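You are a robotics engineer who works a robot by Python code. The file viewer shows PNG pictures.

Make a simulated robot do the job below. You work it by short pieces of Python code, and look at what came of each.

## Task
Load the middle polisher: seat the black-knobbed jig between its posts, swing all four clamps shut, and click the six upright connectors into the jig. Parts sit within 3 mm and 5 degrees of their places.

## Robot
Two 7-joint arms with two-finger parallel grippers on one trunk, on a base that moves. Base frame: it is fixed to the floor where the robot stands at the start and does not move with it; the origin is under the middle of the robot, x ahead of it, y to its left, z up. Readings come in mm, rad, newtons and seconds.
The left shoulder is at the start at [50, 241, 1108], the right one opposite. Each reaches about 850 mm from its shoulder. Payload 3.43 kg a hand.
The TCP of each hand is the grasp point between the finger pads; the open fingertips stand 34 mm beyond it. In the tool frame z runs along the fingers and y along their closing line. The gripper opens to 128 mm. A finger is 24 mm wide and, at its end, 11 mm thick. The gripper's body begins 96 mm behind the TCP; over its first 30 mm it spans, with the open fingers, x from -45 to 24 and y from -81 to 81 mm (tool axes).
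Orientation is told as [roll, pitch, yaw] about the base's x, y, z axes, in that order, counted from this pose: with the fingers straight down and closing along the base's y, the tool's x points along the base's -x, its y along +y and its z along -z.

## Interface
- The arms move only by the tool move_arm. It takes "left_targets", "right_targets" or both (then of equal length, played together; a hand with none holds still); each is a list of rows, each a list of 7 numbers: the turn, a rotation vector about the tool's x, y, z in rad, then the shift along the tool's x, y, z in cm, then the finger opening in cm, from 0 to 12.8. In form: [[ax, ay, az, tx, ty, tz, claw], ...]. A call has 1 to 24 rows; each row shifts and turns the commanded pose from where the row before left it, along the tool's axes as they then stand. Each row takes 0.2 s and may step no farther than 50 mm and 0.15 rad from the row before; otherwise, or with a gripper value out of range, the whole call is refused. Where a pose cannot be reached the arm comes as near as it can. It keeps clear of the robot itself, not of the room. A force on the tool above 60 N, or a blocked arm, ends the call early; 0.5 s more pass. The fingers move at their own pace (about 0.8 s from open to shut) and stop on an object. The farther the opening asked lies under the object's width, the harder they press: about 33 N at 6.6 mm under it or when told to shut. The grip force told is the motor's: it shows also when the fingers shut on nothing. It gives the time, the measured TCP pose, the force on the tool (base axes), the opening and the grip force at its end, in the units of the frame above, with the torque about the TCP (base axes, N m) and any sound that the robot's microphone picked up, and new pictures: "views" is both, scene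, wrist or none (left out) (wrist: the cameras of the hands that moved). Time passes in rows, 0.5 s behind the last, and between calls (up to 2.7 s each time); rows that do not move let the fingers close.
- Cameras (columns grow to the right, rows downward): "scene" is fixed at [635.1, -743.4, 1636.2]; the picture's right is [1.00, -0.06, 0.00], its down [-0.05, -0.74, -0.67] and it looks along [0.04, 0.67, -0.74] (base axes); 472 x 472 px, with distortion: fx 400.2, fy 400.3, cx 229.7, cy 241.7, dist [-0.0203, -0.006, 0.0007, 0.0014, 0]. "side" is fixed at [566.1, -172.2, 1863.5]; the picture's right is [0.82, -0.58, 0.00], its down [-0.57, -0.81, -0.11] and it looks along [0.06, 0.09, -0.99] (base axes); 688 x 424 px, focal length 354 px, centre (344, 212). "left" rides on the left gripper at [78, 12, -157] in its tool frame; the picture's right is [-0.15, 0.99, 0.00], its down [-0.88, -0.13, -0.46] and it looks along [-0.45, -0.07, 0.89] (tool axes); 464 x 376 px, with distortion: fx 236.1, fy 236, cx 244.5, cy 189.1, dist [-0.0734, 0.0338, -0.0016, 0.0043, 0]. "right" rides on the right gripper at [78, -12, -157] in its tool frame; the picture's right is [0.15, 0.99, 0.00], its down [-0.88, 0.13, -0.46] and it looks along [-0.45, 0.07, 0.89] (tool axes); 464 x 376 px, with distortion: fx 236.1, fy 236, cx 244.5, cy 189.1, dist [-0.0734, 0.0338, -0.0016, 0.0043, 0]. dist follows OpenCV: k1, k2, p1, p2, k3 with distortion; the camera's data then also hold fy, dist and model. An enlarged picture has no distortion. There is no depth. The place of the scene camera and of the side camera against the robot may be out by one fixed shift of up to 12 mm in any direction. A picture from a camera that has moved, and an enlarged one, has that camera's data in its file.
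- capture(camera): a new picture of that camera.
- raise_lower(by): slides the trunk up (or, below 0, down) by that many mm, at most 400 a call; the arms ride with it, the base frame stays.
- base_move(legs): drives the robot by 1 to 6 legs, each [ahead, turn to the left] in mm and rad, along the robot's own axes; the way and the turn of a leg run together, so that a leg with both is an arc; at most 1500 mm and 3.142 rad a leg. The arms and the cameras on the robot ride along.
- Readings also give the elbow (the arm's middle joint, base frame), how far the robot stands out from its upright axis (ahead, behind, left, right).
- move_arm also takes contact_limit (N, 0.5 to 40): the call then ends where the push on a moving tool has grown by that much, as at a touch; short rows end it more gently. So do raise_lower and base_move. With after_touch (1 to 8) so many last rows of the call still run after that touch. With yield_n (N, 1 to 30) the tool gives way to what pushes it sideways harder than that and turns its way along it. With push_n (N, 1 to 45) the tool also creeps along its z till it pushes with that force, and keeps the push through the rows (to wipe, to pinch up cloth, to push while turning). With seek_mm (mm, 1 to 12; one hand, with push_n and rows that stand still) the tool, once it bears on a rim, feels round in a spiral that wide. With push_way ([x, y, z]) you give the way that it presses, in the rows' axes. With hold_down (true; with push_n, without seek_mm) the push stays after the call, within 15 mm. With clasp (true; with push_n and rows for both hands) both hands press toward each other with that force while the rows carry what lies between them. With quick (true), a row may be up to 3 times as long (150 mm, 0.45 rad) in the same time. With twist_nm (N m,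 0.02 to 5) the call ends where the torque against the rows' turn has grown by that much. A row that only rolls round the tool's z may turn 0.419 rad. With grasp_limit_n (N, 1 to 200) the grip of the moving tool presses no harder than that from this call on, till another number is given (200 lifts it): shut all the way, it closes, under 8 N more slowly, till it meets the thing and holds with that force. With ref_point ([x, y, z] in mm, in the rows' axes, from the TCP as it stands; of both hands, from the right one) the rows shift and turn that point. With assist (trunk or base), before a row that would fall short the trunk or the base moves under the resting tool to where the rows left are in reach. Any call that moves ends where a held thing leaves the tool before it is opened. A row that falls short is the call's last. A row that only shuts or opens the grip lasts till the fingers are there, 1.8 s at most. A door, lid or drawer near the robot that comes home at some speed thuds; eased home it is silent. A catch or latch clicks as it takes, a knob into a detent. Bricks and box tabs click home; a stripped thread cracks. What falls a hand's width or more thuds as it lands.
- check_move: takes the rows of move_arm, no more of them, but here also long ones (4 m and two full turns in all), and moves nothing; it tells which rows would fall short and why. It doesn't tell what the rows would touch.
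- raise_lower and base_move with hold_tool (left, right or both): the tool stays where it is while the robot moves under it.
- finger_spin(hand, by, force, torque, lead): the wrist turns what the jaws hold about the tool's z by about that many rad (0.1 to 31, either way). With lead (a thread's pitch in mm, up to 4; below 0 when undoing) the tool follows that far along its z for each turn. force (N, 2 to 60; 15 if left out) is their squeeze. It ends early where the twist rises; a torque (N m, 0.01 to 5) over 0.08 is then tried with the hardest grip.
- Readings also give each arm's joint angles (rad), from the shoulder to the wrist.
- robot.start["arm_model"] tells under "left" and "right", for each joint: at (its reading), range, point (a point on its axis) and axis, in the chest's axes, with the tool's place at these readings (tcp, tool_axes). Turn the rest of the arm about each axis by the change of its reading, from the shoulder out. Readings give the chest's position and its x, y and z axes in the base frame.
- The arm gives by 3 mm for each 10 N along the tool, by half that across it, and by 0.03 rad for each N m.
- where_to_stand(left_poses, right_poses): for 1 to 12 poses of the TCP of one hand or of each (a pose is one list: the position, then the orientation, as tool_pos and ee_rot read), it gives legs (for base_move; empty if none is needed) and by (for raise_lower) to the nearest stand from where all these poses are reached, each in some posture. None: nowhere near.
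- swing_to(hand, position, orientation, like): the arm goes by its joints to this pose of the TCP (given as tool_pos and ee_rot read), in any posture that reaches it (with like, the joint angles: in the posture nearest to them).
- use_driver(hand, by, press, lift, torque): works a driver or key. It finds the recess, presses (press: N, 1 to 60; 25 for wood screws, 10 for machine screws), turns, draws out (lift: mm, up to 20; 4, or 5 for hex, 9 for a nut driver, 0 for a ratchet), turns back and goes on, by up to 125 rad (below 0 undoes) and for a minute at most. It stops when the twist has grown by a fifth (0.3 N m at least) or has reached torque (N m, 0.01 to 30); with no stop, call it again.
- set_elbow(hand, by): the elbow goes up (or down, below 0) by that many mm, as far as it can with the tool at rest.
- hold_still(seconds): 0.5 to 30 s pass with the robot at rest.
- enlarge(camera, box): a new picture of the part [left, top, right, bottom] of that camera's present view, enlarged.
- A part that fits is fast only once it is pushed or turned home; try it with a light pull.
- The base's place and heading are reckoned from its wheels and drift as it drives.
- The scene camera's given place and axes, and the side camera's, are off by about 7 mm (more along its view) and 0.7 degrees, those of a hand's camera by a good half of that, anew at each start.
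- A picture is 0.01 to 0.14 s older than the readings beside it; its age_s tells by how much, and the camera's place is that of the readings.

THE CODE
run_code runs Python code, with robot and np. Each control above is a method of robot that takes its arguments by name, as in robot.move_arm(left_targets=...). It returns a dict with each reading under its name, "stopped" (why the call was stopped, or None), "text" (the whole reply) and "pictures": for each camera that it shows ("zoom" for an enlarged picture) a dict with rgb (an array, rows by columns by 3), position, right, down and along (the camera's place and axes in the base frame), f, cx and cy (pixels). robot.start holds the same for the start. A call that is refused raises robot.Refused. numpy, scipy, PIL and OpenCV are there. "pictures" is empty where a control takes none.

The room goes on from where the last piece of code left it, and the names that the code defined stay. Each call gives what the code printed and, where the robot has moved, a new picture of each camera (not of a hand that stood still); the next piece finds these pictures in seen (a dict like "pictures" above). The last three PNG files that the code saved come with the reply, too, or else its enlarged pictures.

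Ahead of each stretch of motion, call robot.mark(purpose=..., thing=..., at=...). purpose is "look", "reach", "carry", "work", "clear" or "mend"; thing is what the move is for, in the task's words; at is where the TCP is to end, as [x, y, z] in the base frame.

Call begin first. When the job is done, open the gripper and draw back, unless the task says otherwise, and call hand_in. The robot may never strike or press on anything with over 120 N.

Request:
begin()

```text
The code runs in /workdir/runs/start0.
time_s: 0.0
left_tool_pos: [372.4, 17.5, 1218.4]
left_ee_rot: [-0.001, 0.0, 0.002]
left_contact_force: [-0.2, 0.2, 0.5]
left_moment: [-0.01, -0.04, 0.0]
left_gripper_width: 128.2
left_finger_force: 0.1
left_joint angles: [2.295, 0.148, -1.415, 1.218, -0.93, 2.011, -1.864]
left_elbow: [281.5, 267.6, 1316.7]
right_tool_pos: [374.3, -344.2, 1180.0]
right_ee_rot: [-0.001, -0.001, 0.0]
right_contact_force: [-0.4, 0.5, 0.1]
right_moment: [-0.01, 0.02, 0.02]
right_gripper_width: 127.9
right_finger_force: 0.0
right_joint angles: [-0.183, 2.36, 0.607, 1.574, -0.766, 1.815, -2.707]
right_elbow: [108.1, -453.0, 1330.6]
trunk travel left (down, up): [-280.0, 121.0]
robot x, y, heading: [-3.2, -2.2, 0.002]
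stands out: [420.0, 280.0, 333.0, 525.0]
chest position: [-0.3, -0.0, 1108.0]
chest axes: [[1.0, 0.0, 0.0], [0.0, 1.0, 0.0], [0.0, 0.0, 1.0]]
at 0 s; pictures: scene, right, left, side
```

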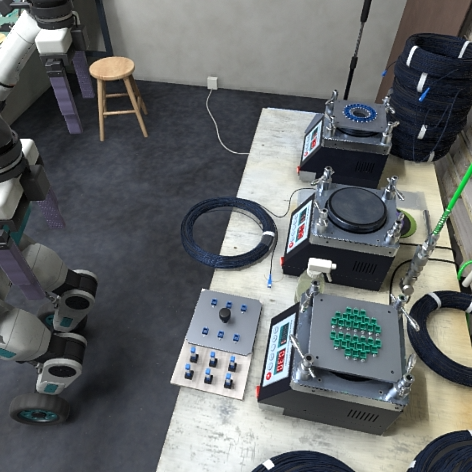

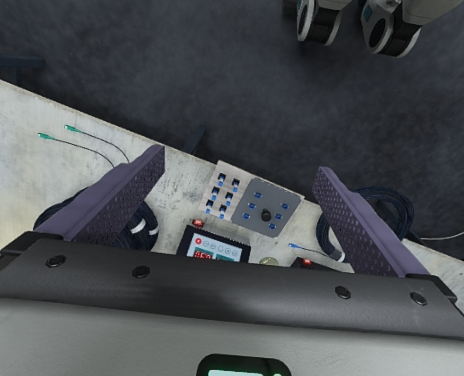

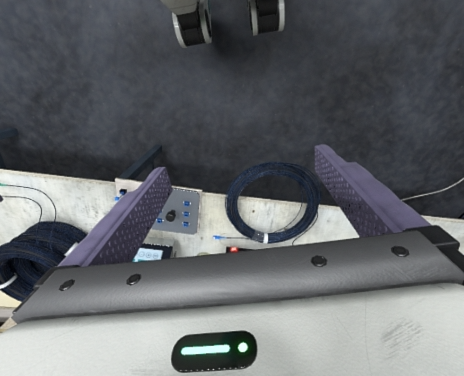

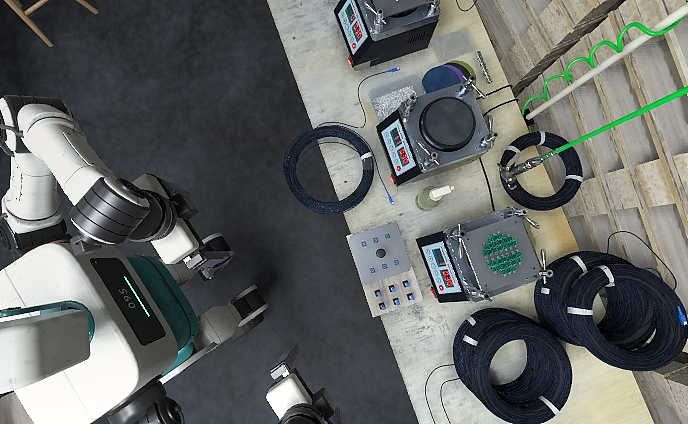

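```python
from PIL import Image
import cv2
def save(p,name,s=1):
    im=Image.fromarray(np.asarray(p['rgb']).astype(np.uint8))
    if s!=1: im=im.resize((int(im.width*s),int(im.height*s)),Image.LANCZOS)
    im.save(name)
Z={}
def zoom(cam,box,name):
    r=robot.enlarge(camera=cam,box=box)
    p=r['pictures']['zoom']; Z[name]=p; save(p,name+'.png')
    print(name,p['rgb'].shape,{k:(np.round(v,4).tolist() if k not in('rgb',) and not isinstance(v,str) else None) for k,v in p.items() if k!='rgb'})
    return p
zoom('scene',[160,280,280,410],'s_jig')
zoom('scene',[275,155,425,305],'s_pol')
zoom('side',[335,215,435,320],'d_jig')
print(robot.start.keys())
print(robot.start['arm_model'])
for k,p in robot.start['pictures'].items(): print(k,{a:b for a,b in p.items() if a!='rgb'})
```

```text
s_jig (472, 472, 3) {'position': [635.1, -743.4, 1636.2], 'right': [0.998, -0.0627, 0.0], 'down': [-0.0467, -0.7433, -0.6673], 'along': [0.0419, 0.666, -0.7448], 'f': 1445.3, 'cx': 271.5, 'cy': -138.4, 'age_s': 0.089}
s_pol (472, 472, 3) {'position': [635.1, -743.4, 1636.2], 'right': [0.998, -0.0627, 0.0], 'down': [-0.0467, -0.7433, -0.6673], 'along': [0.0419, 0.666, -0.7448], 'f': 1252.3, 'cx': -141.9, 'cy': 273.1, 'age_s': 0.089}
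d_jig (424, 688, 3) {'position': [566.1, -172.2, 1863.5], 'right': [0.8166, -0.5773, 0.0], 'down': [-0.5739, -0.8118, -0.1083], 'along': [0.0625, 0.0884, -0.9941], 'f': 1427.3, 'cx': 178.4, 'cy': -12.1, 'age_s': 0.084}
dict_keys(['stopped', 'text', 'time_s', 'left_tool_pos', 'left_ee_rot', 'left_contact_force', 'left_moment', 'left_gripper_width', 'left_finger_force', 'left_joint angles', 'left_elbow', 'right_tool_pos', 'right_ee_rot', 'right_contact_force', 'right_moment', 'right_gripper_width', 'right_finger_force', 'right_joint angles', 'right_elbow', 'trunk travel left (down, up)', 'robot x, y, heading', 'stands out', 'chest position', 'chest axes', 'pictures', 'arm_model'])
{'left': {'at': [2.29441, 0.14888, -1.41494, 1.21894, -0.92939, 2.00992, -1.86366], 'range': [[-1.15192, 2.96706], [-0.40143, 2.56563], [-2.56563, 2.56563], [0.03491, 2.51327], [-2.86234, 2.86234], [-2.00713, 2.00713], [-3.00197, 3.00197]], 'point': [[50.0, 176.7, 0.0], [50.0, 241.1, 0.0], [118.9, 254.9, 60.9], [279.9, 267.6, 207.2], [318.9, 194.0, 259.0], [372.4, 17.3, 345.8], [372.4, 17.3, 290.8]], 'axis': [[0.0, -1.0, 0.0], [-0.6621, 0.0, 0.7494], [-0.7411, -0.1483, -0.6548], [0.6713, -0.1535, -0.7251], [-0.2621, 0.866, -0.4259], [0.9572, 0.2895, -0.0002], [0.0, 0.0008, 1.0]], 'slides': [False, False, False, False, False, False, False], 'tcp': [372.4, 17.1, 109.8], 'tool_axes': [[-1.0, -0.0009, 0.0], [-0.0009, 1.0, -0.0008], [0.0, -0.0008, -1.0]]}, 'right': {'at': [-0.18396, 2.35951, 0.60807, 1.57464, -0.7662, 1.81584, -2.70735], 'range': [[-1.15192, 2.96706], [-0.40143, 2.56563], [-2.56563, 2.56563], [0.03491, 2.51327], [-2.86234, 2.86234], [-2.00713, 2.00713], [-3.00197, 3.00197]], 'point': [[50.0, -176.8, 0.0], [50.0, -241.2, 0.0], [62.1, -306.7, 64.9], [107.9, -451.5, 221.1], [195.0, -426.4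, 258.4], [374.5, -343.2, 308.0], [374.5, -343.1, 253.0]], 'axis': [[0.0, -1.0, 0.0], [-0.9831, 0.0, 0.183], [0.1298, -0.7047, 0.6975], [-0.4557, 0.5824, 0.6732], [0.8801, 0.408, 0.2428], [-0.4208, 0.9072, 0.0007], [0.0, 0.0007, -1.0]], 'slides': [False, False, False, False, False, False, False], 'tcp': [374.5, -343.0, 72.0], 'tool_axes': [[-1.0, -0.0001, 0.0], [-0.0001, 1.0, 0.0007], [0.0, 0.0007, -1.0]]}}
scene {'position': array([ 635.1, -743.4, 1636.2]), 'right': array([ 0.998 , -0.0627,  0.    ]), 'down': array([-0.0467, -0.7433, -0.6673]), 'along': array([ 0.0419,  0.666 , -0.7448]), 'f': 400.2, 'cx': 229.7, 'cy': 241.7, 'fy': 400.3, 'dist': array([-0.0203, -0.006 ,  0.0007,  0.0014,  0.    ]), 'model': 'radial', 'age_s': 0.089}
right {'position': array([ 297.2, -355.6, 1338.1]), 'right': array([-1.467e-01,  9.892e-01,  7.000e-04]), 'down': array([0.8805, 0.1303, 0.4558]), 'along': array([ 0.4507,  0.0675, -0.8901]), 'f': 236.1, 'cx': 244.5, 'cy': 189.1, 'fy': 236.0, 'dist': array([-0.0734,  0.0338, -0.0016,  0.0043,  0.    ]), 'model': 'radial', 'age_s': 0.038}
left {'position': array([ 295.9,   28.6, 1376.5]), 'right': array([ 1.460e-01,  9.893e-01, -7.000e-04]), 'down': array([ 0.8812, -0.1296,  0.4547]), 'along': array([ 0.4498, -0.067 , -0.8906]), 'f': 236.1, 'cx': 244.5, 'cy': 189.1, 'fy': 236.0, 'dist': array([-0.0734,  0.0338, -0.0016,  0.0043,  0.    ]), 'model': 'radial', 'age_s': 0.029}
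side {'position': array([ 566.1, -172.2, 1863.5]), 'right': array([ 0.8166, -0.5773,  0.    ]), 'down': array([-0.5739, -0.8118, -0.1083]), 'along': array([ 0.0625,  0.0884, -0.9941]), 'f': 353.5, 'cx': 344.0, 'cy': 212.0, 'age_s': 0.084}
at 0 s; pictures: s_jig.png, s_pol.png, d_jig.png
```

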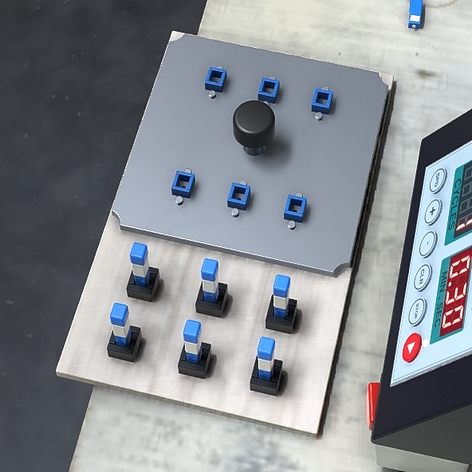

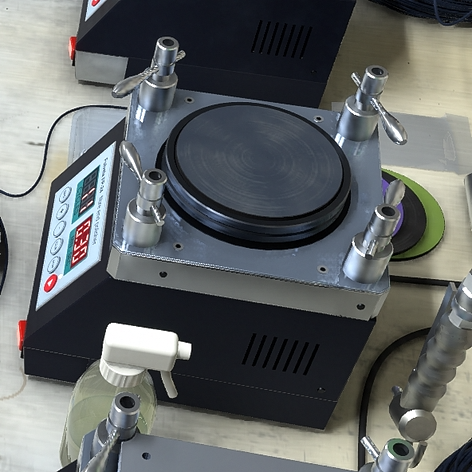

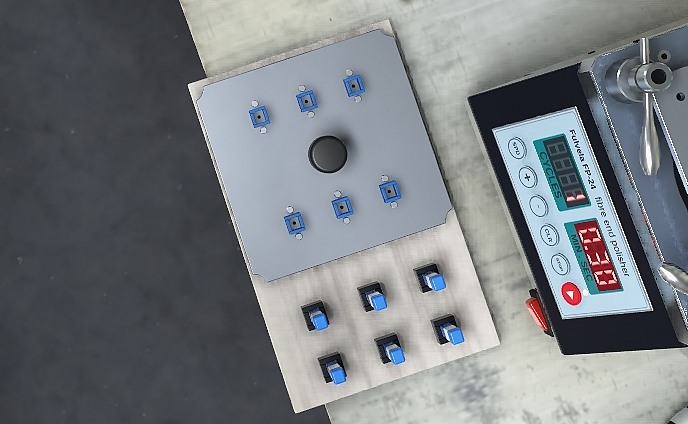

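```python
zoom('side',[395,70,505,180],'d_pol')
zoom('side',[440,195,565,310],'d_pol_near')
zoom('scene',[285,270,430,415],'s_pol_near')
```

```text
d_pol (424, 688, 3) {'position': [566.1, -172.2, 1863.5], 'right': [0.8166, -0.5773, 0.0], 'down': [-0.5739, -0.8118, -0.1083], 'along': [0.0625, 0.0884, -0.9941], 'f': 1362.5, 'cx': -64.6, 'cy': 547.3, 'age_s': 0.084}
d_pol_near (424, 688, 3) {'position': [566.1, -172.2, 1863.5], 'right': [0.8166, -0.5773, 0.0], 'down': [-0.5739, -0.8118, -0.1083], 'along': [0.0625, 0.0884, -0.9941], 'f': 1303.2, 'cx': -240.4, 'cy': 62.7, 'age_s': 0.084}
s_pol_near (472, 472, 3) {'position': [635.1, -743.4, 1636.2], 'right': [0.998, -0.0627, 0.0], 'down': [-0.0467, -0.7433, -0.6673], 'along': [0.0419, 0.666, -0.7448], 'f': 1290.3, 'cx': -178.5, 'cy': -91.2, 'age_s': 0.089}
at 0 s; pictures: d_pol.png, d_pol_near.png, s_pol_near.png
```

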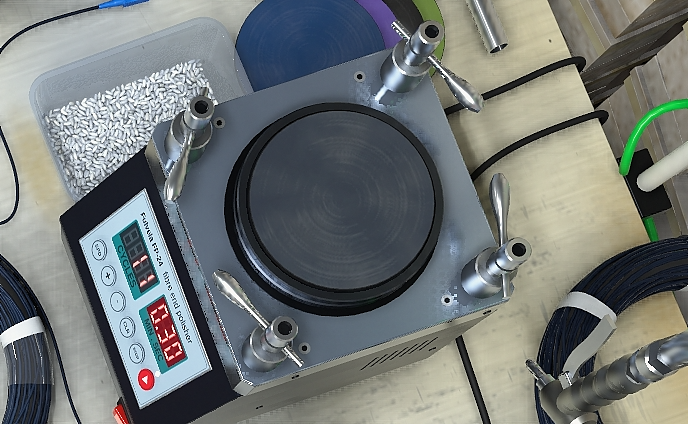

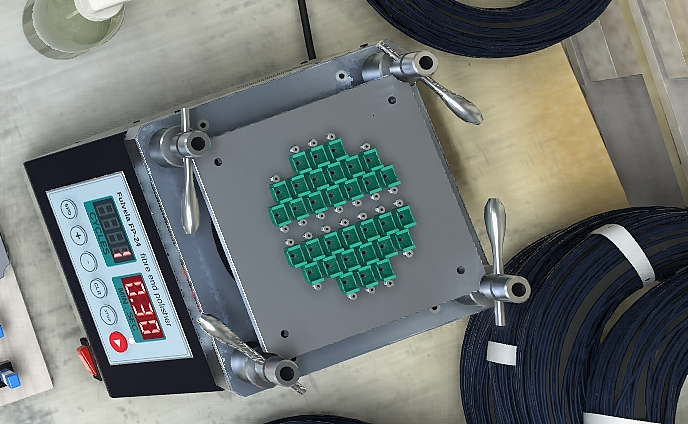

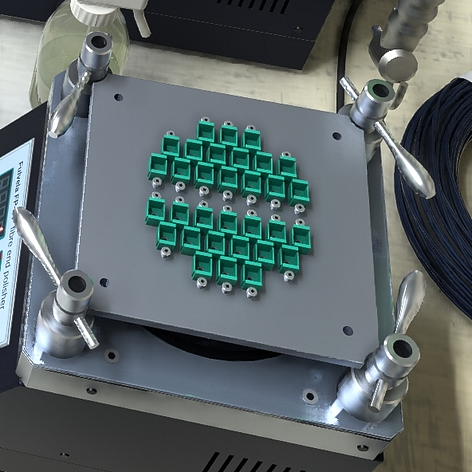

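```python
zoom('scene',[305,80,405,180],'s_pol_far')
zoom('scene',[300,160,370,240],'s_postsL')
zoom('scene',[360,170,425,255],'s_postsR')
```

```text
s_pol_far (472, 472, 3) {'position': [635.1, -743.4, 1636.2], 'right': [0.998, -0.0627, 0.0], 'down': [-0.0467, -0.7433, -0.6673], 'along': [0.0419, 0.666, -0.7448], 'f': 1866.0, 'cx': -351.2, 'cy': 760.0, 'age_s': 0.089}
s_postsL (472, 472, 3) {'position': [635.1, -743.4, 1636.2], 'right': [0.998, -0.0627, 0.0], 'down': [-0.0467, -0.7433, -0.6673], 'along': [0.0419, 0.666, -0.7448], 'f': 2353.9, 'cx': -384.2, 'cy': 481.8, 'age_s': 0.089}
s_postsR (472, 472, 3) {'position': [635.1, -743.4, 1636.2], 'right': [0.998, -0.0627, 0.0], 'down': [-0.0467, -0.7433, -0.6673], 'along': [0.0419, 0.666, -0.7448], 'f': 2212.7, 'cx': -666.8, 'cy': 398.5, 'age_s': 0.089}
at 0 s; pictures: s_pol_far.png, s_postsL.png, s_postsR.png
```

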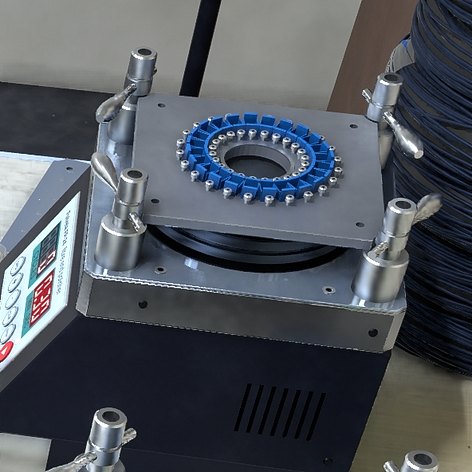

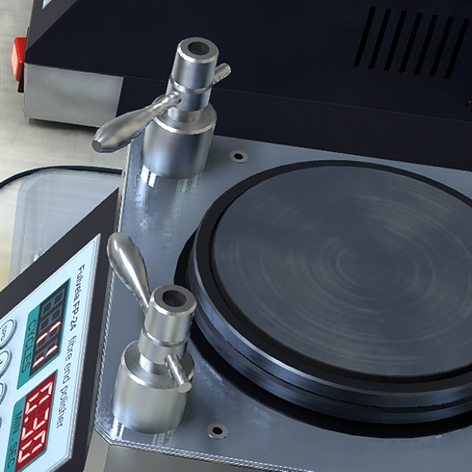

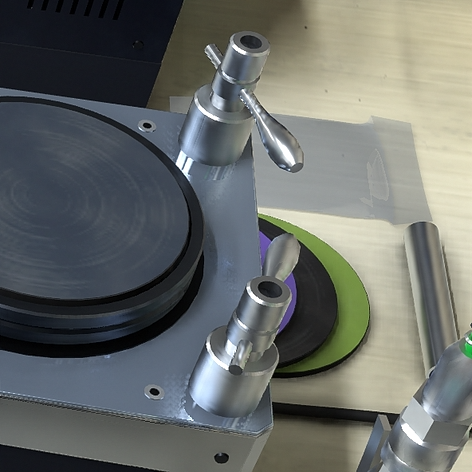

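```python
zoom('side',[390,85,440,135],'d_p1')
zoom('side',[448,68,498,118],'d_p2')
zoom('side',[410,115,510,180],'d_p34')
```

```text
d_p1 (424, 688, 3) {'position': [566.1, -172.2, 1863.5], 'right': [0.8166, -0.5773, 0.0], 'down': [-0.5739, -0.8118, -0.1083], 'along': [0.0625, 0.0884, -0.9941], 'f': 2997.4, 'cx': -258.1, 'cy': 1077.0, 'age_s': 0.084}
d_p2 (424, 688, 3) {'position': [566.1, -172.2, 1863.5], 'right': [0.8166, -0.5773, 0.0], 'down': [-0.5739, -0.8118, -0.1083], 'along': [0.0625, 0.0884, -0.9941], 'f': 2997.4, 'cx': -749.9, 'cy': 1221.1, 'age_s': 0.084}
d_p34 (424, 688, 3) {'position': [566.1, -172.2, 1863.5], 'right': [0.8166, -0.5773, 0.0], 'down': [-0.5739, -0.8118, -0.1083], 'along': [0.0625, 0.0884, -0.9941], 'f': 2305.7, 'cx': -412.7, 'cy': 632.7, 'age_s': 0.084}
at 0 s; pictures: d_p1.png, d_p2.png, d_p34.png
```

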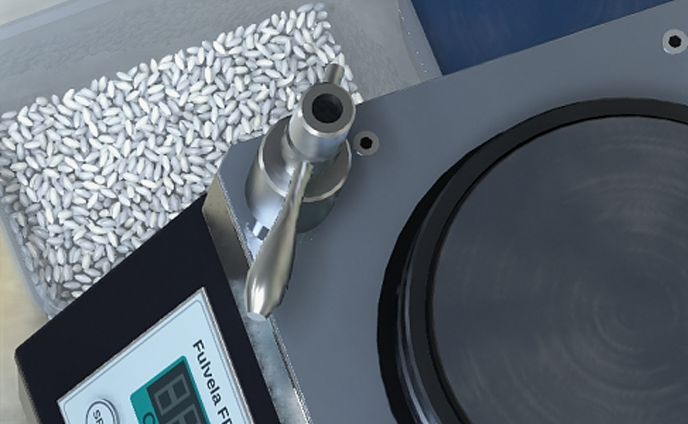

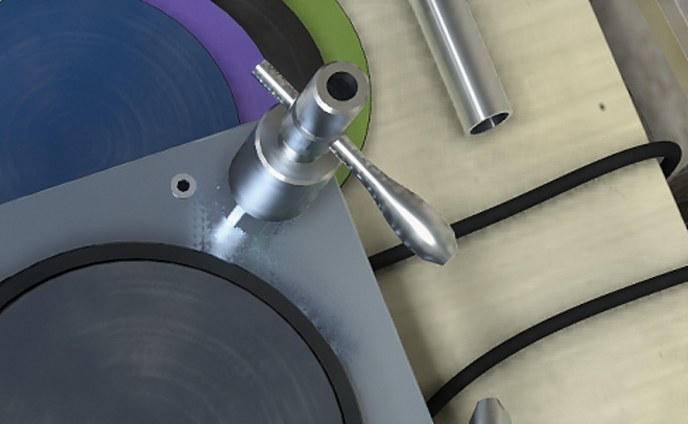

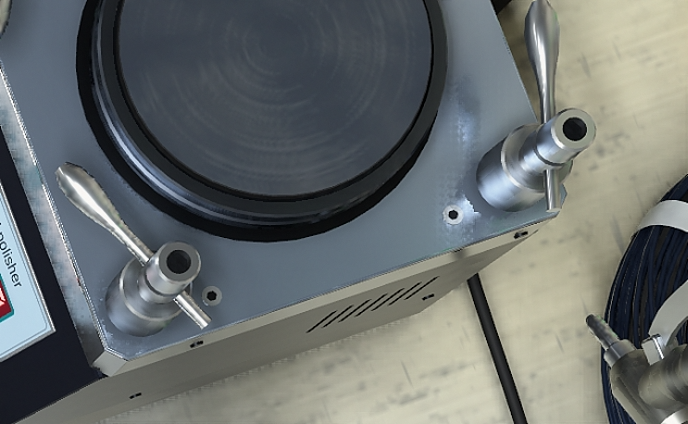

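```python
np.set_printoptions(precision=2,suppress=True,linewidth=150)
def ray(p,uv):
    u,v=uv
    if 'dist' in p and p['dist'] is not None:
        K=np.array([[p['f'],0,p['cx']],[0,p.get('fy',p['f']),p['cy']],[0,0,1.]])
        x,y=cv2.undistortPoints(np.array([[[u,v]]],float),K,np.array(p['dist'],float))[0,0]
    else:
        x,y=(u-p['cx'])/p['f'],(v-p['cy'])/p['f']
    d=x*np.array(p['right'])+y*np.array(p['down'])+np.array(p['along'])
    return np.array(p['position'],float),d/np.linalg.norm(d)
def tri(*obs):
    A=np.zeros((3,3));b=np.zeros(3);R=[]
    for p,uv in obs:
        if isinstance(p,str):p=Z[p]
        o,d=ray(p,uv);M=np.eye(3)-np.outer(d,d);A+=M;b+=M@o;R.append((o,M))
    X=np.linalg.solve(A,b)
    return X,[round(float(np.linalg.norm(M@(X-o))),1) for o,M in R]
def onz(p,uv,z):
    if isinstance(p,str):p=Z[p]
    o,d=ray(p,uv);return o+d*(z-o[2])/d[2]
def proj(p,X):
    if isinstance(p,str):p=Z[p]
    X=np.atleast_2d(X)-np.array(p['position'])
    C=np.stack([X@np.array(p['right']),X@np.array(p['down']),X@np.array(p['along'])],1)
    if 'dist' in p:
        K=np.array([[p['f'],0,p['cx']],[0,p.get('fy',p['f']),p['cy']],[0,0,1.]])
        return cv2.projectPoints(C,np.zeros(3),np.zeros(3),K,np.array(p['dist'],float))[0][:,0]
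    return np.stack([p['cx']+p['f']*C[:,0]/C[:,2],p['cy']+p['f']*C[:,1]/C[:,2]],1)
pts={
'P1':(('d_p1',(327,106)),('s_postsL',(198,48))),
'P2':(('d_p2',(342,86)),('s_postsR',(250,42))),
'P3':(('d_p34',(179,261)),('s_postsL',(173,298))),
'P4':(('d_p34',(575,128)),('s_postsR',(269,290))),
'H1':(('d_p1',(257,316)),('s_postsL',(97,146))),
'H2':(('d_p2',(449,259)),('s_postsR',(297,168))),
'H3':(('d_p34',(62,168)),('s_postsL',(116,236))),
'H4':(('d_p34',(541,-2)),('s_postsR',(289,236))),
'scr1':(('d_p1',(366,143)),('s_postsL',(239,157))),
'scr2':(('d_p2',(183,186)),('s_postsR',(147,126))),
'scr3':(('d_p34',(212,296)),('s_postsL',(217,431))),
'scr4':(('d_p34',(453,214)),('s_postsR',(154,392))),
'knob':(('d_jig',(327,154)),('s_jig',(254,116))),
'S1':(('d_jig',(259,117)),('s_jig',(216,74))),
'S2':(('d_jig',(306,101)),('s_jig',(268.5,85))),
'S3':(('d_jig',(354,85)),('s_jig',(322,96))),
'S4':(('d_jig',(294,223)),('s_jig',(183,179))),
'S5':(('d_jig',(342,207)),('s_jig',(239,191))),
'S6':(('d_jig',(390,192)),('s_jig',(296,203))),
'C1':(('d_jig',(320,321)),('s_jig',(139,248))),
'C2':(('d_jig',(378,302)),('s_jig',(210,265))),
'C3':(('d_jig',(437,283)),('s_jig',(283,280))),
'C4':(('d_jig',(338,376)),('s_jig',(119,309))),
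'C5':(('d_jig',(397,356)),('s_jig',(192,326))),
'C6':(('d_jig',(456,337)),('s_jig',(267,343))),
'B1':(('d_jig',(296,412)),('s_jig',(56,372))),
'B2':(('d_jig',(500,345)),('s_jig',(318,433))),
'B3':(('d_jig',(388,19)),('s_jig',(394,75))),
'B4':(('d_jig',(188,84)),('s_jig',(172,31))),
}
W={}
for k,o in pts.items():
    W[k],e=tri(*o);print(k,W[k],e)
for a,b in [('P1','P2'),('P3','P4'),('P3','P1'),('P4','P2'),('S1','S3'),('S4','S6'),('S4','S1'),('C1','C3'),('C4','C6'),('C4','C1'),('B1','B2'),('B1','B4'),('P1','H1'),('P2','H2'),('P3','H3'),('P4','H4')]:
    d=W[b]-W[a];print(a,b,np.linalg.norm(d[:2]).round(1),np.degrees(np.arctan2(d[1],d[0])).round(1),d[2].round(1))
```

```text
P1 [ 928.09   38.31 1018.14] [2.3, 2.3]
P2 [1081.1    -7.64 1018.03] [2.5, 2.5]
P3 [ 884.37 -110.6  1017.41] [2.3, 2.3]
P4 [1038.19 -155.98 1016.51] [2.3, 2.3]
H1 [881.14   3.   996.82] [2.4, 2.4]
H2 [1088.09  -65.55  995.81] [3.0, 3.0]
H3 [877.17 -53.58 997.71] [2.6, 2.6]
H4 [1070.53 -106.62  996.47] [2.2, 2.2]
scr1 [956.67  36.32 958.47] [2.7, 2.7]
scr2 [1056.12    6.66  958.51] [2.7, 2.7]
scr3 [ 909.05 -125.45  957.76] [2.5, 2.5]
scr4 [1009.1  -154.63  957.17] [2.5, 2.5]
knob [ 652.36 -240.18  825.94] [3.0, 3.0]
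S1 [ 628.95 -190.58  802.36] [2.9, 2.9]
S2 [ 664.33 -201.16  801.51] [2.9, 2.9]
S3 [ 700.17 -212.19  801.51] [2.6, 2.6]
S4 [ 604.7  -268.66  800.36] [2.8, 2.8]
S5 [ 640.47 -279.66  800.41] [2.9, 2.9]
S6 [ 676.09 -291.15  801.49] [3.2, 3.2]
C1 [ 578.43 -332.    832.7 ] [2.7, 2.7]
C2 [ 620.27 -345.23  831.7 ] [3.1, 3.1]
C3 [ 662.65 -358.45  833.55] [3.5, 3.5]
C4 [ 566.6  -370.09  832.98] [2.8, 2.8]
C5 [ 608.82 -383.07  832.83] [2.8, 2.8]
C6 [ 651.09 -396.4   833.74] [3.3, 3.3]
B1 [ 525.25 -383.32  780.52] [2.2, 2.2]
B2 [ 678.5  -430.88  783.52] [3.6, 3.6]
B3 [ 753.02 -187.32  784.33] [2.9, 2.9]
B4 [ 599.71 -139.81  784.07] [2.0, 2.0]
P1 P2 159.8 -16.7 -0.1
P3 P4 160.4 -16.4 -0.9
P3 P1 155.2 73.6 0.7
P4 P2 154.4 73.9 1.5
S1 S3 74.4 -16.9 -0.8
S4 S6 74.8 -17.5 1.1
S4 S1 81.8 72.7 2.0
C1 C3 88.3 -17.4 0.8
C4 C6 88.5 -17.3 0.8
C4 C1 39.9 72.8 -0.3
B1 B2 160.5 -17.2 3.0
B1 B4 254.6 73.0 3.5
P1 H1 58.7 -143.1 -21.3
P2 H2 58.3 -83.1 -22.2
P3 H3 57.5 97.2 -19.7
P4 H4 59.0 56.8 -20.0
at 0 s; pictures: none, as the robot has not moved
```

```python
zoom('scene',[180,340,240,400],'s_con')
zoom('scene',[185,283,265,363],'s_jig2')
zoom('side',[340,218,420,288],'d_jig2')
```

```text
s_con (472, 472, 3) {'position': [635.1, -743.4, 1636.2], 'right': [0.998, -0.0627, 0.0], 'down': [-0.0467, -0.7433, -0.6673], 'along': [0.0419, 0.666, -0.7448], 'f': 3125.5, 'cx': 391.0, 'cy': -768.4, 'age_s': 0.089}
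s_jig2 (472, 472, 3) {'position': [635.1, -743.4, 1636.2], 'right': [0.998, -0.0627, 0.0], 'down': [-0.0467, -0.7433, -0.6673], 'along': [0.0419, 0.666, -0.7448], 'f': 2356.4, 'cx': 264.0, 'cy': -243.3, 'age_s': 0.089}
d_jig2 (424, 688, 3) {'position': [566.1, -172.2, 1863.5], 'right': [0.8166, -0.5773, 0.0], 'down': [-0.5739, -0.8118, -0.1083], 'along': [0.0625, 0.0884, -0.9941], 'f': 2141.0, 'cx': 125.9, 'cy': -36.3, 'age_s': 0.084}
at 0 s; pictures: s_con.png, s_jig2.png, d_jig2.png
```

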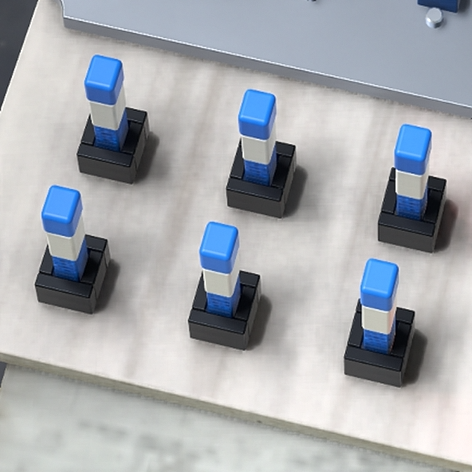

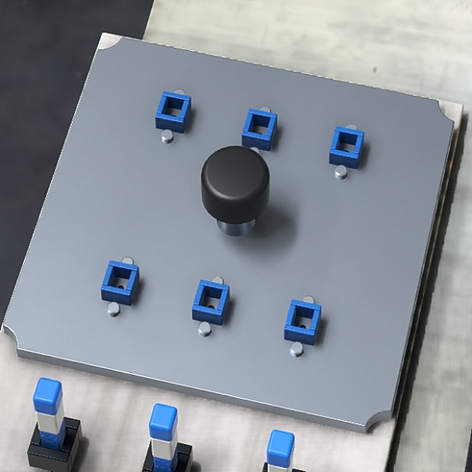

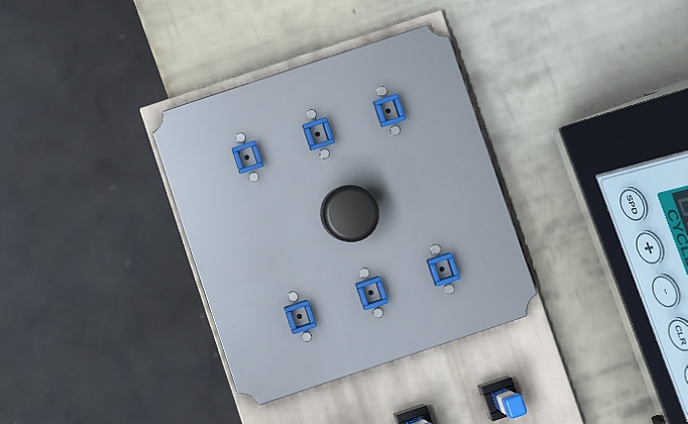

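```python
pts={
'J1a':(('d_jig2',(163,113)),('s_jig2',(125,37))),
'J1b':(('d_jig2',(153,134)),('s_jig2',(97,51))),
'J2a':(('d_jig2',(425,26)),('s_jig2',(440,100))),
'J2b':(('d_jig2',(448,37)),('s_jig2',(453,122))),
'J4b':(('d_jig2',(536,292)),('s_jig2',(392,411))),
'J4a':(('d_jig2',(526,316)),('s_jig2',(364,427))),
'J3a':(('d_jig2',(260,404)),('s_jig2',(17,349))),
'J3b':(('d_jig2',(238,393)),('s_jig2',(3,326))),
'knob':(('d_jig2',(351,215)),('s_jig2',(235,172))),
'sh1':(('d_p1',(304,159)),('s_postsL',(184,115))),
'sh2':(('d_p2',(298,143)),('s_postsR',(222,103))),
'sh3':(('d_p34',(154,287)),('s_postsL',(158,366))),
'sh4':(('d_p34',(534,159)),('s_postsR',(241,350))),
'plat':(('d_pol',(341,199)),('s_pol',(259,157))),
}
for k,o in pts.items():
    W[k],e=tri(*o);print(k,W[k],e)
th=np.radians(-17.0)
def Rz(a):return np.array([[np.cos(a),-np.sin(a),0],[np.sin(a),np.cos(a),0],[0,0,1.]])
for k in W: print(k,Rz(-th)@W[k])
sc=robot.start['pictures']['scene'];sd=robot.start['pictures']['side']
for uv in [(158,471),(263,109)]: print('edge',onz(sc,uv,775),Rz(-th)@onz(sc,uv,775))
for uv in [(268,0),(420,423)]: print('edge',onz(sd,uv,775),Rz(-th)@onz(sd,uv,775))
zoom('scene',[0,220,220,440],'s_base')
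zoom('right',[150,0,420,260],'r_base')
zoom('left',[60,0,320,260],'l_base')
```

```text
J1a [ 608.66 -148.58  792.25] [3.4, 3.4]
J1b [ 597.46 -154.3   791.19] [2.3, 2.3]
J2a [ 741.54 -189.11  791.47] [3.5, 3.5]
J2b [ 746.74 -200.29  791.44] [2.6, 2.6]
J4b [ 708.1  -328.04  788.69] [2.8, 2.8]
J4a [ 696.76 -334.47  789.81] [2.6, 2.6]
J3a [ 563.76 -293.1   789.77] [2.3, 2.3]
J3b [ 558.06 -282.52  789.37] [2.4, 2.4]
knob [ 652.29 -241.51  827.74] [2.9, 2.9]
sh1 [927.98  37.67 982.44] [2.8, 2.8]
sh2 [1079.41   -7.7   983.52] [2.2, 2.2]
sh3 [ 884.43 -110.62  980.63] [2.8, 2.8]
sh4 [1037.15 -155.97  981.86] [2.9, 2.9]
plat [982.38 -58.98 981.25] [3.1, 3.1]
P1 [ 876.34  307.99 1018.14]
P2 [1036.1   308.78 1018.03]
P3 [ 878.06  152.79 1017.41]
P4 [1038.44  154.37 1016.51]
H1 [841.76 260.49 996.82]
H2 [1059.71  255.44  995.81]
H3 [854.51 205.22 997.71]
H4 [1054.93  211.03  996.47]
scr1 [904.25 314.43 958.47]
scr2 [1008.03  315.15  958.51]
scr3 [906.   145.81 957.76]
scr4 [1010.22  147.16  957.17]
knob [694.4  -40.24 827.74]
S1 [657.19   1.64 802.36]
S2 [694.12   1.86 801.51]
S3 [731.61   1.79 801.51]
S4 [656.83 -80.12 800.36]
S5 [694.25 -80.18 800.41]
S6 [731.67 -80.76 801.49]
C1 [ 650.22 -148.37  832.7 ]
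C2 [ 694.1 -148.8  831.7]
C3 [ 738.5  -149.05  833.55]
C4 [ 650.05 -188.26  832.98]
C5 [ 694.22 -188.33  832.83]
C6 [ 738.53 -188.72  833.74]
B1 [ 614.37 -213.01  780.52]
B2 [ 774.83 -213.68  783.52]
B3 [774.88  41.03 784.33]
B4 [614.38  41.63 784.07]
J1a [625.5   35.87 792.25]
J1b [616.46  27.12 791.19]
J2a [764.43  35.95 791.47]
J2b [772.67  26.79 791.44]
J4b [ 773.06 -106.68  788.69]
J4a [ 764.1  -116.15  789.81]
J3a [ 624.82 -115.47  789.77]
J3b [ 616.27 -107.02  789.37]
sh1 [876.42 307.34 982.44]
sh2 [1034.5   308.22  983.52]
sh3 [878.13 152.8  980.63]
sh4 [1037.43  154.08  981.86]
plat [956.7  230.82 981.25]
edge [ 508.73 -554.1   775.  ] [ 648.51 -381.15  775.  ]
edge [866.53 751.8  775.  ] [608.86 972.3  775.  ]
edge [836.85 647.11 775.  ] [611.09 863.5  775.  ]
edge [ 458.67 -707.09  775.  ] [ 645.36 -542.09  775.  ]
s_base (472, 472, 3) {'position': [635.1, -743.4, 1636.2], 'right': [0.998, -0.0627, 0.0], 'down': [-0.0467, -0.7433, -0.6673], 'along': [0.0419, 0.666, -0.7448], 'f': 843.8, 'cx': 492.4, 'cy': 47.1, 'age_s': 0.089}
r_base (380, 464, 3) {'position': [297.2, -355.6, 1338.1], 'right': [-0.1467, 0.9892, 0.0007], 'down': [0.8805, 0.1303, 0.4558], 'along': [0.4507, 0.0675, -0.8901], 'f': 332.6, 'cx': 175.1, 'cy': 276.9, 'age_s': 0.038}
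l_base (380, 464, 3) {'position': [295.9, 28.6, 1376.5], 'right': [0.146, 0.9893, -0.0007], 'down': [0.8812, -0.1296, 0.4547], 'along': [0.4498, -0.067, -0.8906], 'f': 330.8, 'cx': 313.7, 'cy': 275.7, 'age_s': 0.029}
at 0 s; pictures: s_base.png, r_base.png, l_base.png
```

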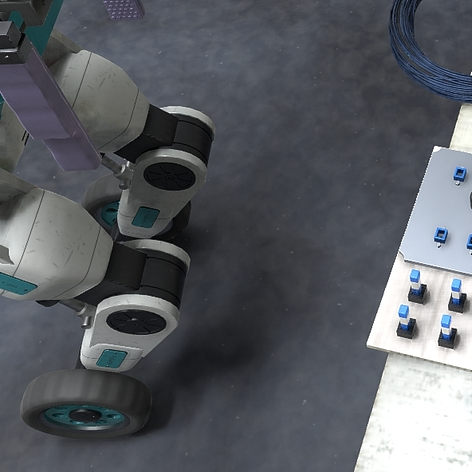

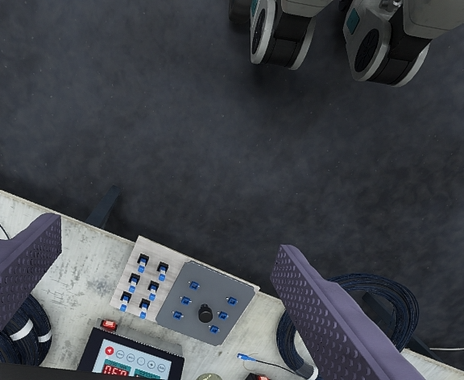

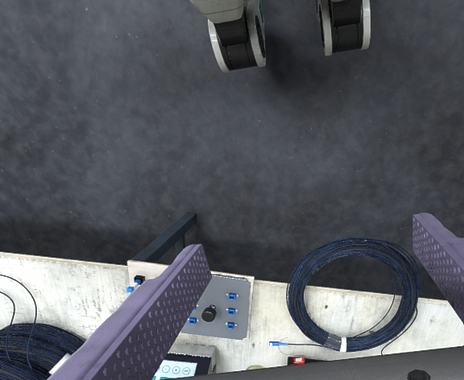

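```python
T=lambda X:Rz(-th)@np.array(X,float)
Ti=lambda X:Rz(th)@np.array(X,float)
pts={
'N1':(('d_pol_near',(198,144)),('s_pol_near',(99,42))),
'N2':(('d_pol_near',(426,63)),('s_pol_near',(381,90))),
'N3':(('d_pol_near',(287,374)),('s_pol_near',(77,284))),
'N4':(('d_pol_near',(518,290)),('s_pol_near',(402,349))),
'NH1':(('d_pol_near',(191,233)),('s_pol_near',(53,134))),
'NH2':(('d_pol_near',(480,121)),('s_pol_near',(431,194))),
'NH3':(('d_pol_near',(200,317)),('s_pol_near',(19,210))),
'NH4':(('d_pol_near',(494,199)),('s_pol_near',(416,272))),
'bottle':((sd,(437,193)),(sc,(316,265))),
'gun':((sd,(512,182)),(sc,(408,290))),
'gun2':((sd,(542,157)),(sc,(434,236))),
}
for k,o in pts.items():
    W[k],e=tri(*o);print(k,T(W[k]),e)
for i in '1234':
    d=T(W['NH'+i]-W['N'+i]);print(np.degrees(np.arctan2(d[1],d[0])))
for uv in [(181,232),(228,198),(228,268),(277,232)]: print('coil',T(onz(sc,uv,785)))
print('foot',T(onz('l_base',(192,215),30)),T(onz('r_base',(115,186),30)), tri(('l_base',(192,215)),('r_base',(115,186))))
print('knee',tri(('l_base',(238,68)),('r_base',(275,68)),('s_base',(185,265))))
def pose(Xt,yaw=0,pitch=0): return list(Ti(Xt))+[0,pitch,th+yaw]
for pitch in [0,-0.3,-0.5,-0.7]:
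    P=[pose([694,-40,845],0,pitch),pose([650,-188,850],0,pitch),pose([738,-188,850],0,pitch),pose([957,231,1100],0,pitch),pose([994,272,1060],0,pitch),pose([1060,270,1030],0,pitch)]
    for h in ['left','right']:
        r=robot.where_to_stand(**{h+'_poses':P});print(pitch,h,r['text'])
zoom('side',[0,90,330,424],'d_robot')
zoom('side',[480,90,688,230],'d_gun')
zoom('scene',[372,150,472,330],'s_gun')
```

```text
N1 [ 877.34  -50.57 1015.73] [2.7, 2.7]
N2 [1037.27  -47.83 1016.55] [2.7, 2.7]
N3 [ 880.42 -206.02 1015.28] [2.7, 2.7]
N4 [1040.12 -203.28 1015.67] [2.6, 2.6]
NH1 [ 859.56 -105.66  994.03] [2.6, 2.6]
NH2 [1068.25  -96.7   995.43] [2.6, 2.6]
NH3 [ 846.56 -158.81  993.86] [3.0, 3.0]
NH4 [1056.95 -147.64  996.52] [2.3, 2.3]
bottle [880.6   69.37 924.86] [3.4, 3.4]
gun [1074.67   33.33  940.78] [3.2, 3.2]
gun2 [1081.49   59.98 1083.75] [0.3, 0.3]
-107.89026053084662
-57.62436959809881
125.65278799427699
73.17239654944056
coil [500.73 220.68 785.  ]
coil [599.64 396.11 785.  ]
coil [665.56 122.98 785.  ]
coil [773.43 285.65 785.  ]
foot [ 749.17 -329.81   30.  ] [ 735.14 -345.04   30.  ] (array([ 620.69, -550.83,  -10.62]), [8.8, 8.8])
knee (array([ 199.27, -133.55,  481.75]), [7.5, 18.1, 22.1])
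0 left legs: [[0.0, -0.541], [437.3, 0.0], [0.0, 0.017]]
by: 100.0
0 right legs: [[300.0, 0.0], [0.0, 1.047]]
by: 100.0
-0.3 left legs: [[0.0, -0.38], [403.9, 0.0], [0.0, -0.143]]
by: 0.0
-0.3 right legs: [[0.0, 0.38], [403.9, 0.0], [0.0, -0.119]]
by: 100.0
-0.5 left legs: [[300.0, 0.0], [0.0, -1.047]]
by: 0.0
-0.5 right legs: [[0.0, 0.541], [437.3, 0.0], [0.0, -0.279]]
by: 100.0
-0.7 left legs: [[0.0, -0.464], [335.4, 0.0], [0.0, -0.059]]
by: 0.0
-0.7 right legs: [[0.0, 0.675], [480.2, 0.0], [0.0, -0.414]]
by: 0.0
d_robot (424, 688, 3) {'position': [566.1, -172.2, 1863.5], 'right': [0.8166, -0.5773, 0.0], 'down': [-0.5739, -0.8118, -0.1083], 'along': [0.0625, 0.0884, -0.9941], 'f': 448.7, 'cx': 436.7, 'cy': 154.9, 'age_s': 0.084}
d_gun (424, 688, 3) {'position': [566.1, -172.2, 1863.5], 'right': [0.8166, -0.5773, 0.0], 'down': [-0.5739, -0.8118, -0.1083], 'along': [0.0625, 0.0884, -0.9941], 'f': 1070.5, 'cx': -353.8, 'cy': 369.5, 'age_s': 0.084}
s_gun (472, 472, 3) {'position': [635.1, -743.4, 1636.2], 'right': [0.998, -0.0627, 0.0], 'down': [-0.0467, -0.7433, -0.6673], 'along': [0.0419, 0.666, -0.7448], 'f': 1041.3, 'cx': -174.6, 'cy': 240.8, 'age_s': 0.089}
at 0 s; pictures: scene, side, d_robot.png, d_gun.png, s_gun.png
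```

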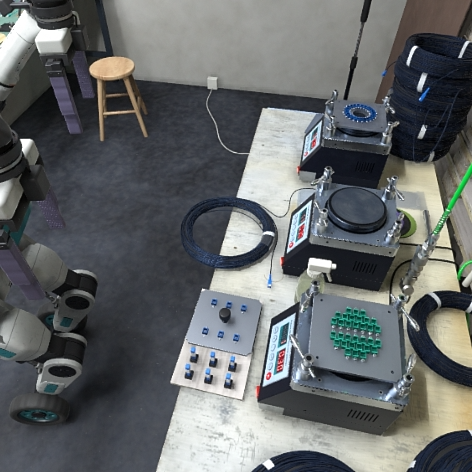

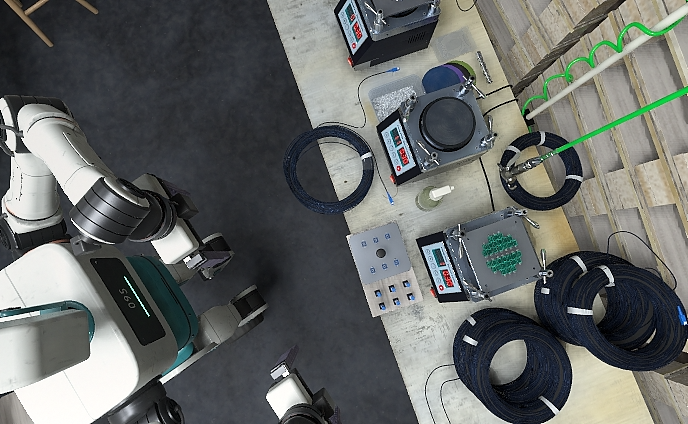

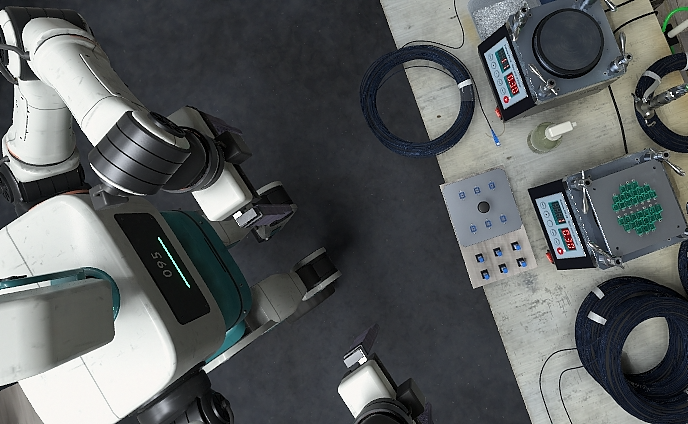

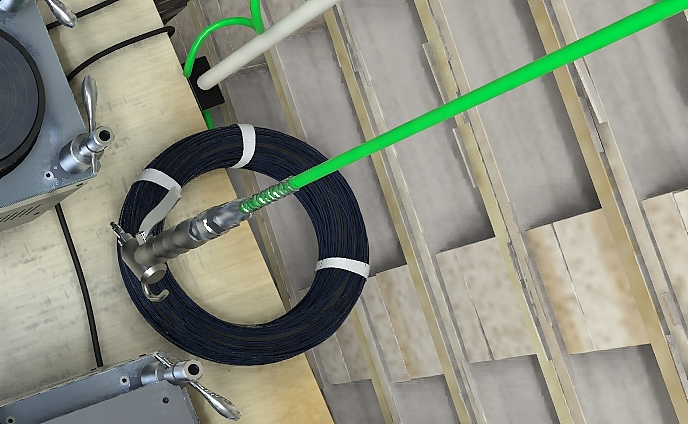

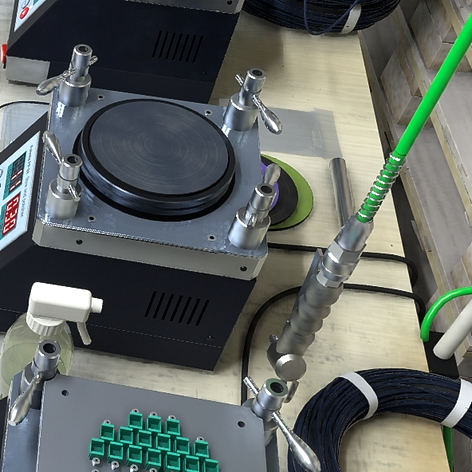

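```python
from scipy.spatial.transform import Rotation as Rot
from scipy.optimize import least_squares
p=Z['d_robot'];im=cv2.resize(np.array(p['rgb']),None,fx=2,fy=2,interpolation=cv2.INTER_CUBIC)
for x in range(0,301,50):
    a=proj(p,[[x,-300,785],[x,300,785]])*2;cv2.line(im,tuple(a[0].astype(int)),tuple(a[1].astype(int)),(255,255,0),1);cv2.putText(im,str(x),tuple(a[1].astype(int)),0,0.5,(255,255,0))
for y in range(-300,301,100):
    a=proj(p,[[0,y,785],[300,y,785]])*2;cv2.line(im,tuple(a[0].astype(int)),tuple(a[1].astype(int)),(255,0,0),1);cv2.putText(im,str(y),tuple(a[1].astype(int)),0,0.5,(255,0,0))
Image.fromarray(im).save('grid.png')
AM=robot.start['arm_model']
def fk(h,q):
    m=AM[h];R=np.eye(3);t=np.zeros(3);P=[]
    for i in range(7):
        pt=np.array(m['point'][i]);ax=np.array(m['axis'][i]);ax=ax/np.linalg.norm(ax)
        P.append(R@pt+t)
        Ri=Rot.from_rotvec(ax*(q[i]-m['at'][i])).as_matrix()
        t=t+R@(pt-Ri@pt);R=R@Ri
    return R@np.array(m['tcp'])+t,R@np.array(m['tool_axes']).T,P
R0=np.diag([-1.,1,-1])
def rpy2R(r):return Rot.from_euler('xyz',r).as_matrix()@R0
def R2rpy(R):return Rot.from_matrix(R@R0).as_euler('xyz')
def ik(h,X,R,q0):
    rg=np.array(AM[h]['range']);q0=np.clip(q0,rg[:,0]+1e-3,rg[:,1]-1e-3)
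    def f(q):
        x,r,_=fk(h,q);return np.r_[x-X,300*Rot.from_matrix(r@R.T).as_rotvec(),0.5*(q-q0)]
    s=least_squares(f,q0,bounds=(rg[:,0],rg[:,1]));return s.x,np.linalg.norm(s.fun[:6])
def evalstand(cx,cy,hd,up,pitch=0):
    c=np.r_[Ti([cx,cy,0])[:2],1108+up];q=np.array(AM['left']['at'])
    print('stand',cx,cy,hd,up,pitch)
    for Xt in [[694,-40,845],[650,-188,850],[738,-188,850],[700,-100,1080],[957,231,1100],[957,231,1040],[994,272,1060],[1060,270,1030],[840,270,1030]]:
        X=Rz(-hd)@(Ti(Xt)-c);R=Rz(-hd)@rpy2R([0,pitch,th])
        q,e=ik('left',X,R,q);print('  ',Xt,X.round(0),q,round(e,1),fk('left',q)[2][3].round(0))
evalstand(385,-60,-0.7,100)
evalstand(385,-60,-0.7,0)
zoom('scene',[0,180,110,330],'s_hip')
```

```text
stand 385 -60 -0.7 100 0
   [694, -40, 845] [ 276.  140. -363.] [ 1.4   0.71 -1.92  2.33 -1.99  1.34 -1.05] 0.0 [292. 430. -49.]
   [650, -188, 850] [ 294.  -14. -358.] [ 1.35  0.18 -1.79  1.96 -1.87  1.42 -0.91] 0.0 [350. 277. -70.]
   [738, -188, 850] [ 375.   21. -358.] [ 1.39  0.3  -1.76  1.8  -1.8   1.37 -1.2 ] 0.0 [346. 313. -59.]
   [700, -100, 1080] [ 305.   87. -128.] [ 1.8   0.54 -1.4   2.18 -1.24  1.69 -1.06] 0.0 [318. 384.  66.]
   [957, 231, 1100] [ 412.  492. -108.] [ 1.81  1.35 -1.45  1.58 -1.51  1.92 -2.5 ] 0.0 [134. 539.  23.]
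   [957, 231, 1040] [ 412.  492. -168.] [ 1.71  1.4  -1.51  1.64 -1.53  1.76 -2.5 ] 0.0 [121. 543.  11.]
   [994, 272, 1060] [ 430.  544. -148.] [ 1.74  1.34 -1.5   1.39 -1.57  1.81 -2.69] 0.0 [138. 539.  17.]
   [1060, 270, 1030] [ 491.  568. -178.] [ 1.68  1.13 -1.53  1.02 -1.6   1.71 -2.86] 0.0 [199. 513.  17.]
   [840, 270, 1030] [ 289.  482. -178.] [ 1.72  1.79 -1.49  2.08 -1.49  1.78 -2.44] 0.0 [  3. 548.  -5.]
stand 385 -60 -0.7 0 0
   [694, -40, 845] [ 276.  140. -263.] [ 1.68  0.74 -1.8   2.43 -1.63  1.41 -1.05] 0.0 [291. 436.  23.]
   [650, -188, 850] [ 294.  -14. -258.] [ 1.65  0.18 -1.71  2.04 -1.56  1.42 -0.88] 0.0 [358. 277.  22.]
   [738, -188, 850] [ 375.   21. -258.] [ 1.65  0.31 -1.72  1.88 -1.54  1.43 -1.18] 0.0 [350. 318.  20.]
   [700, -100, 1080] [305.  87. -28.] [ 2.05  0.52 -1.35  2.   -0.98  1.79 -1.15] 0.0 [295. 378. 133.]
   [957, 231, 1100] [412. 492.  -8.] [ 2.44  1.18 -2.    1.38 -1.33  2.01 -2.56] 0.0 [143. 521.  97.]
   [957, 231, 1040] [412. 492. -68.] [ 2.37  1.28 -2.04  1.51 -1.37  1.89 -2.53] 0.0 [130. 533.  70.]
   [994, 272, 1060] [430. 544. -48.] [ 2.36  1.2  -2.05  1.23 -1.4   1.91 -2.74] 0.0 [148. 523.  85.]
   [1060, 270, 1030] [491. 568. -78.] [ 2.14  1.   -2.05  0.85 -1.36  1.78 -2.93] 0.0 [208. 492.  91.]
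   [840, 270, 1030] [289. 482. -78.] [ 1.17  1.71 -0.67  1.95 -1.31  2.01 -2.41] 0.0 [ 27. 550.  27.]
s_hip (472, 472, 3) {'position': [635.1, -743.4, 1636.2], 'right': [0.998, -0.0627, 0.0], 'down': [-0.0467, -0.7433, -0.6673], 'along': [0.0419, 0.666, -0.7448], 'f': 1246.7, 'cx': 773.9, 'cy': 194.4, 'age_s': 0.089}
at 0 s; pictures: grid.png, s_hip.png
```

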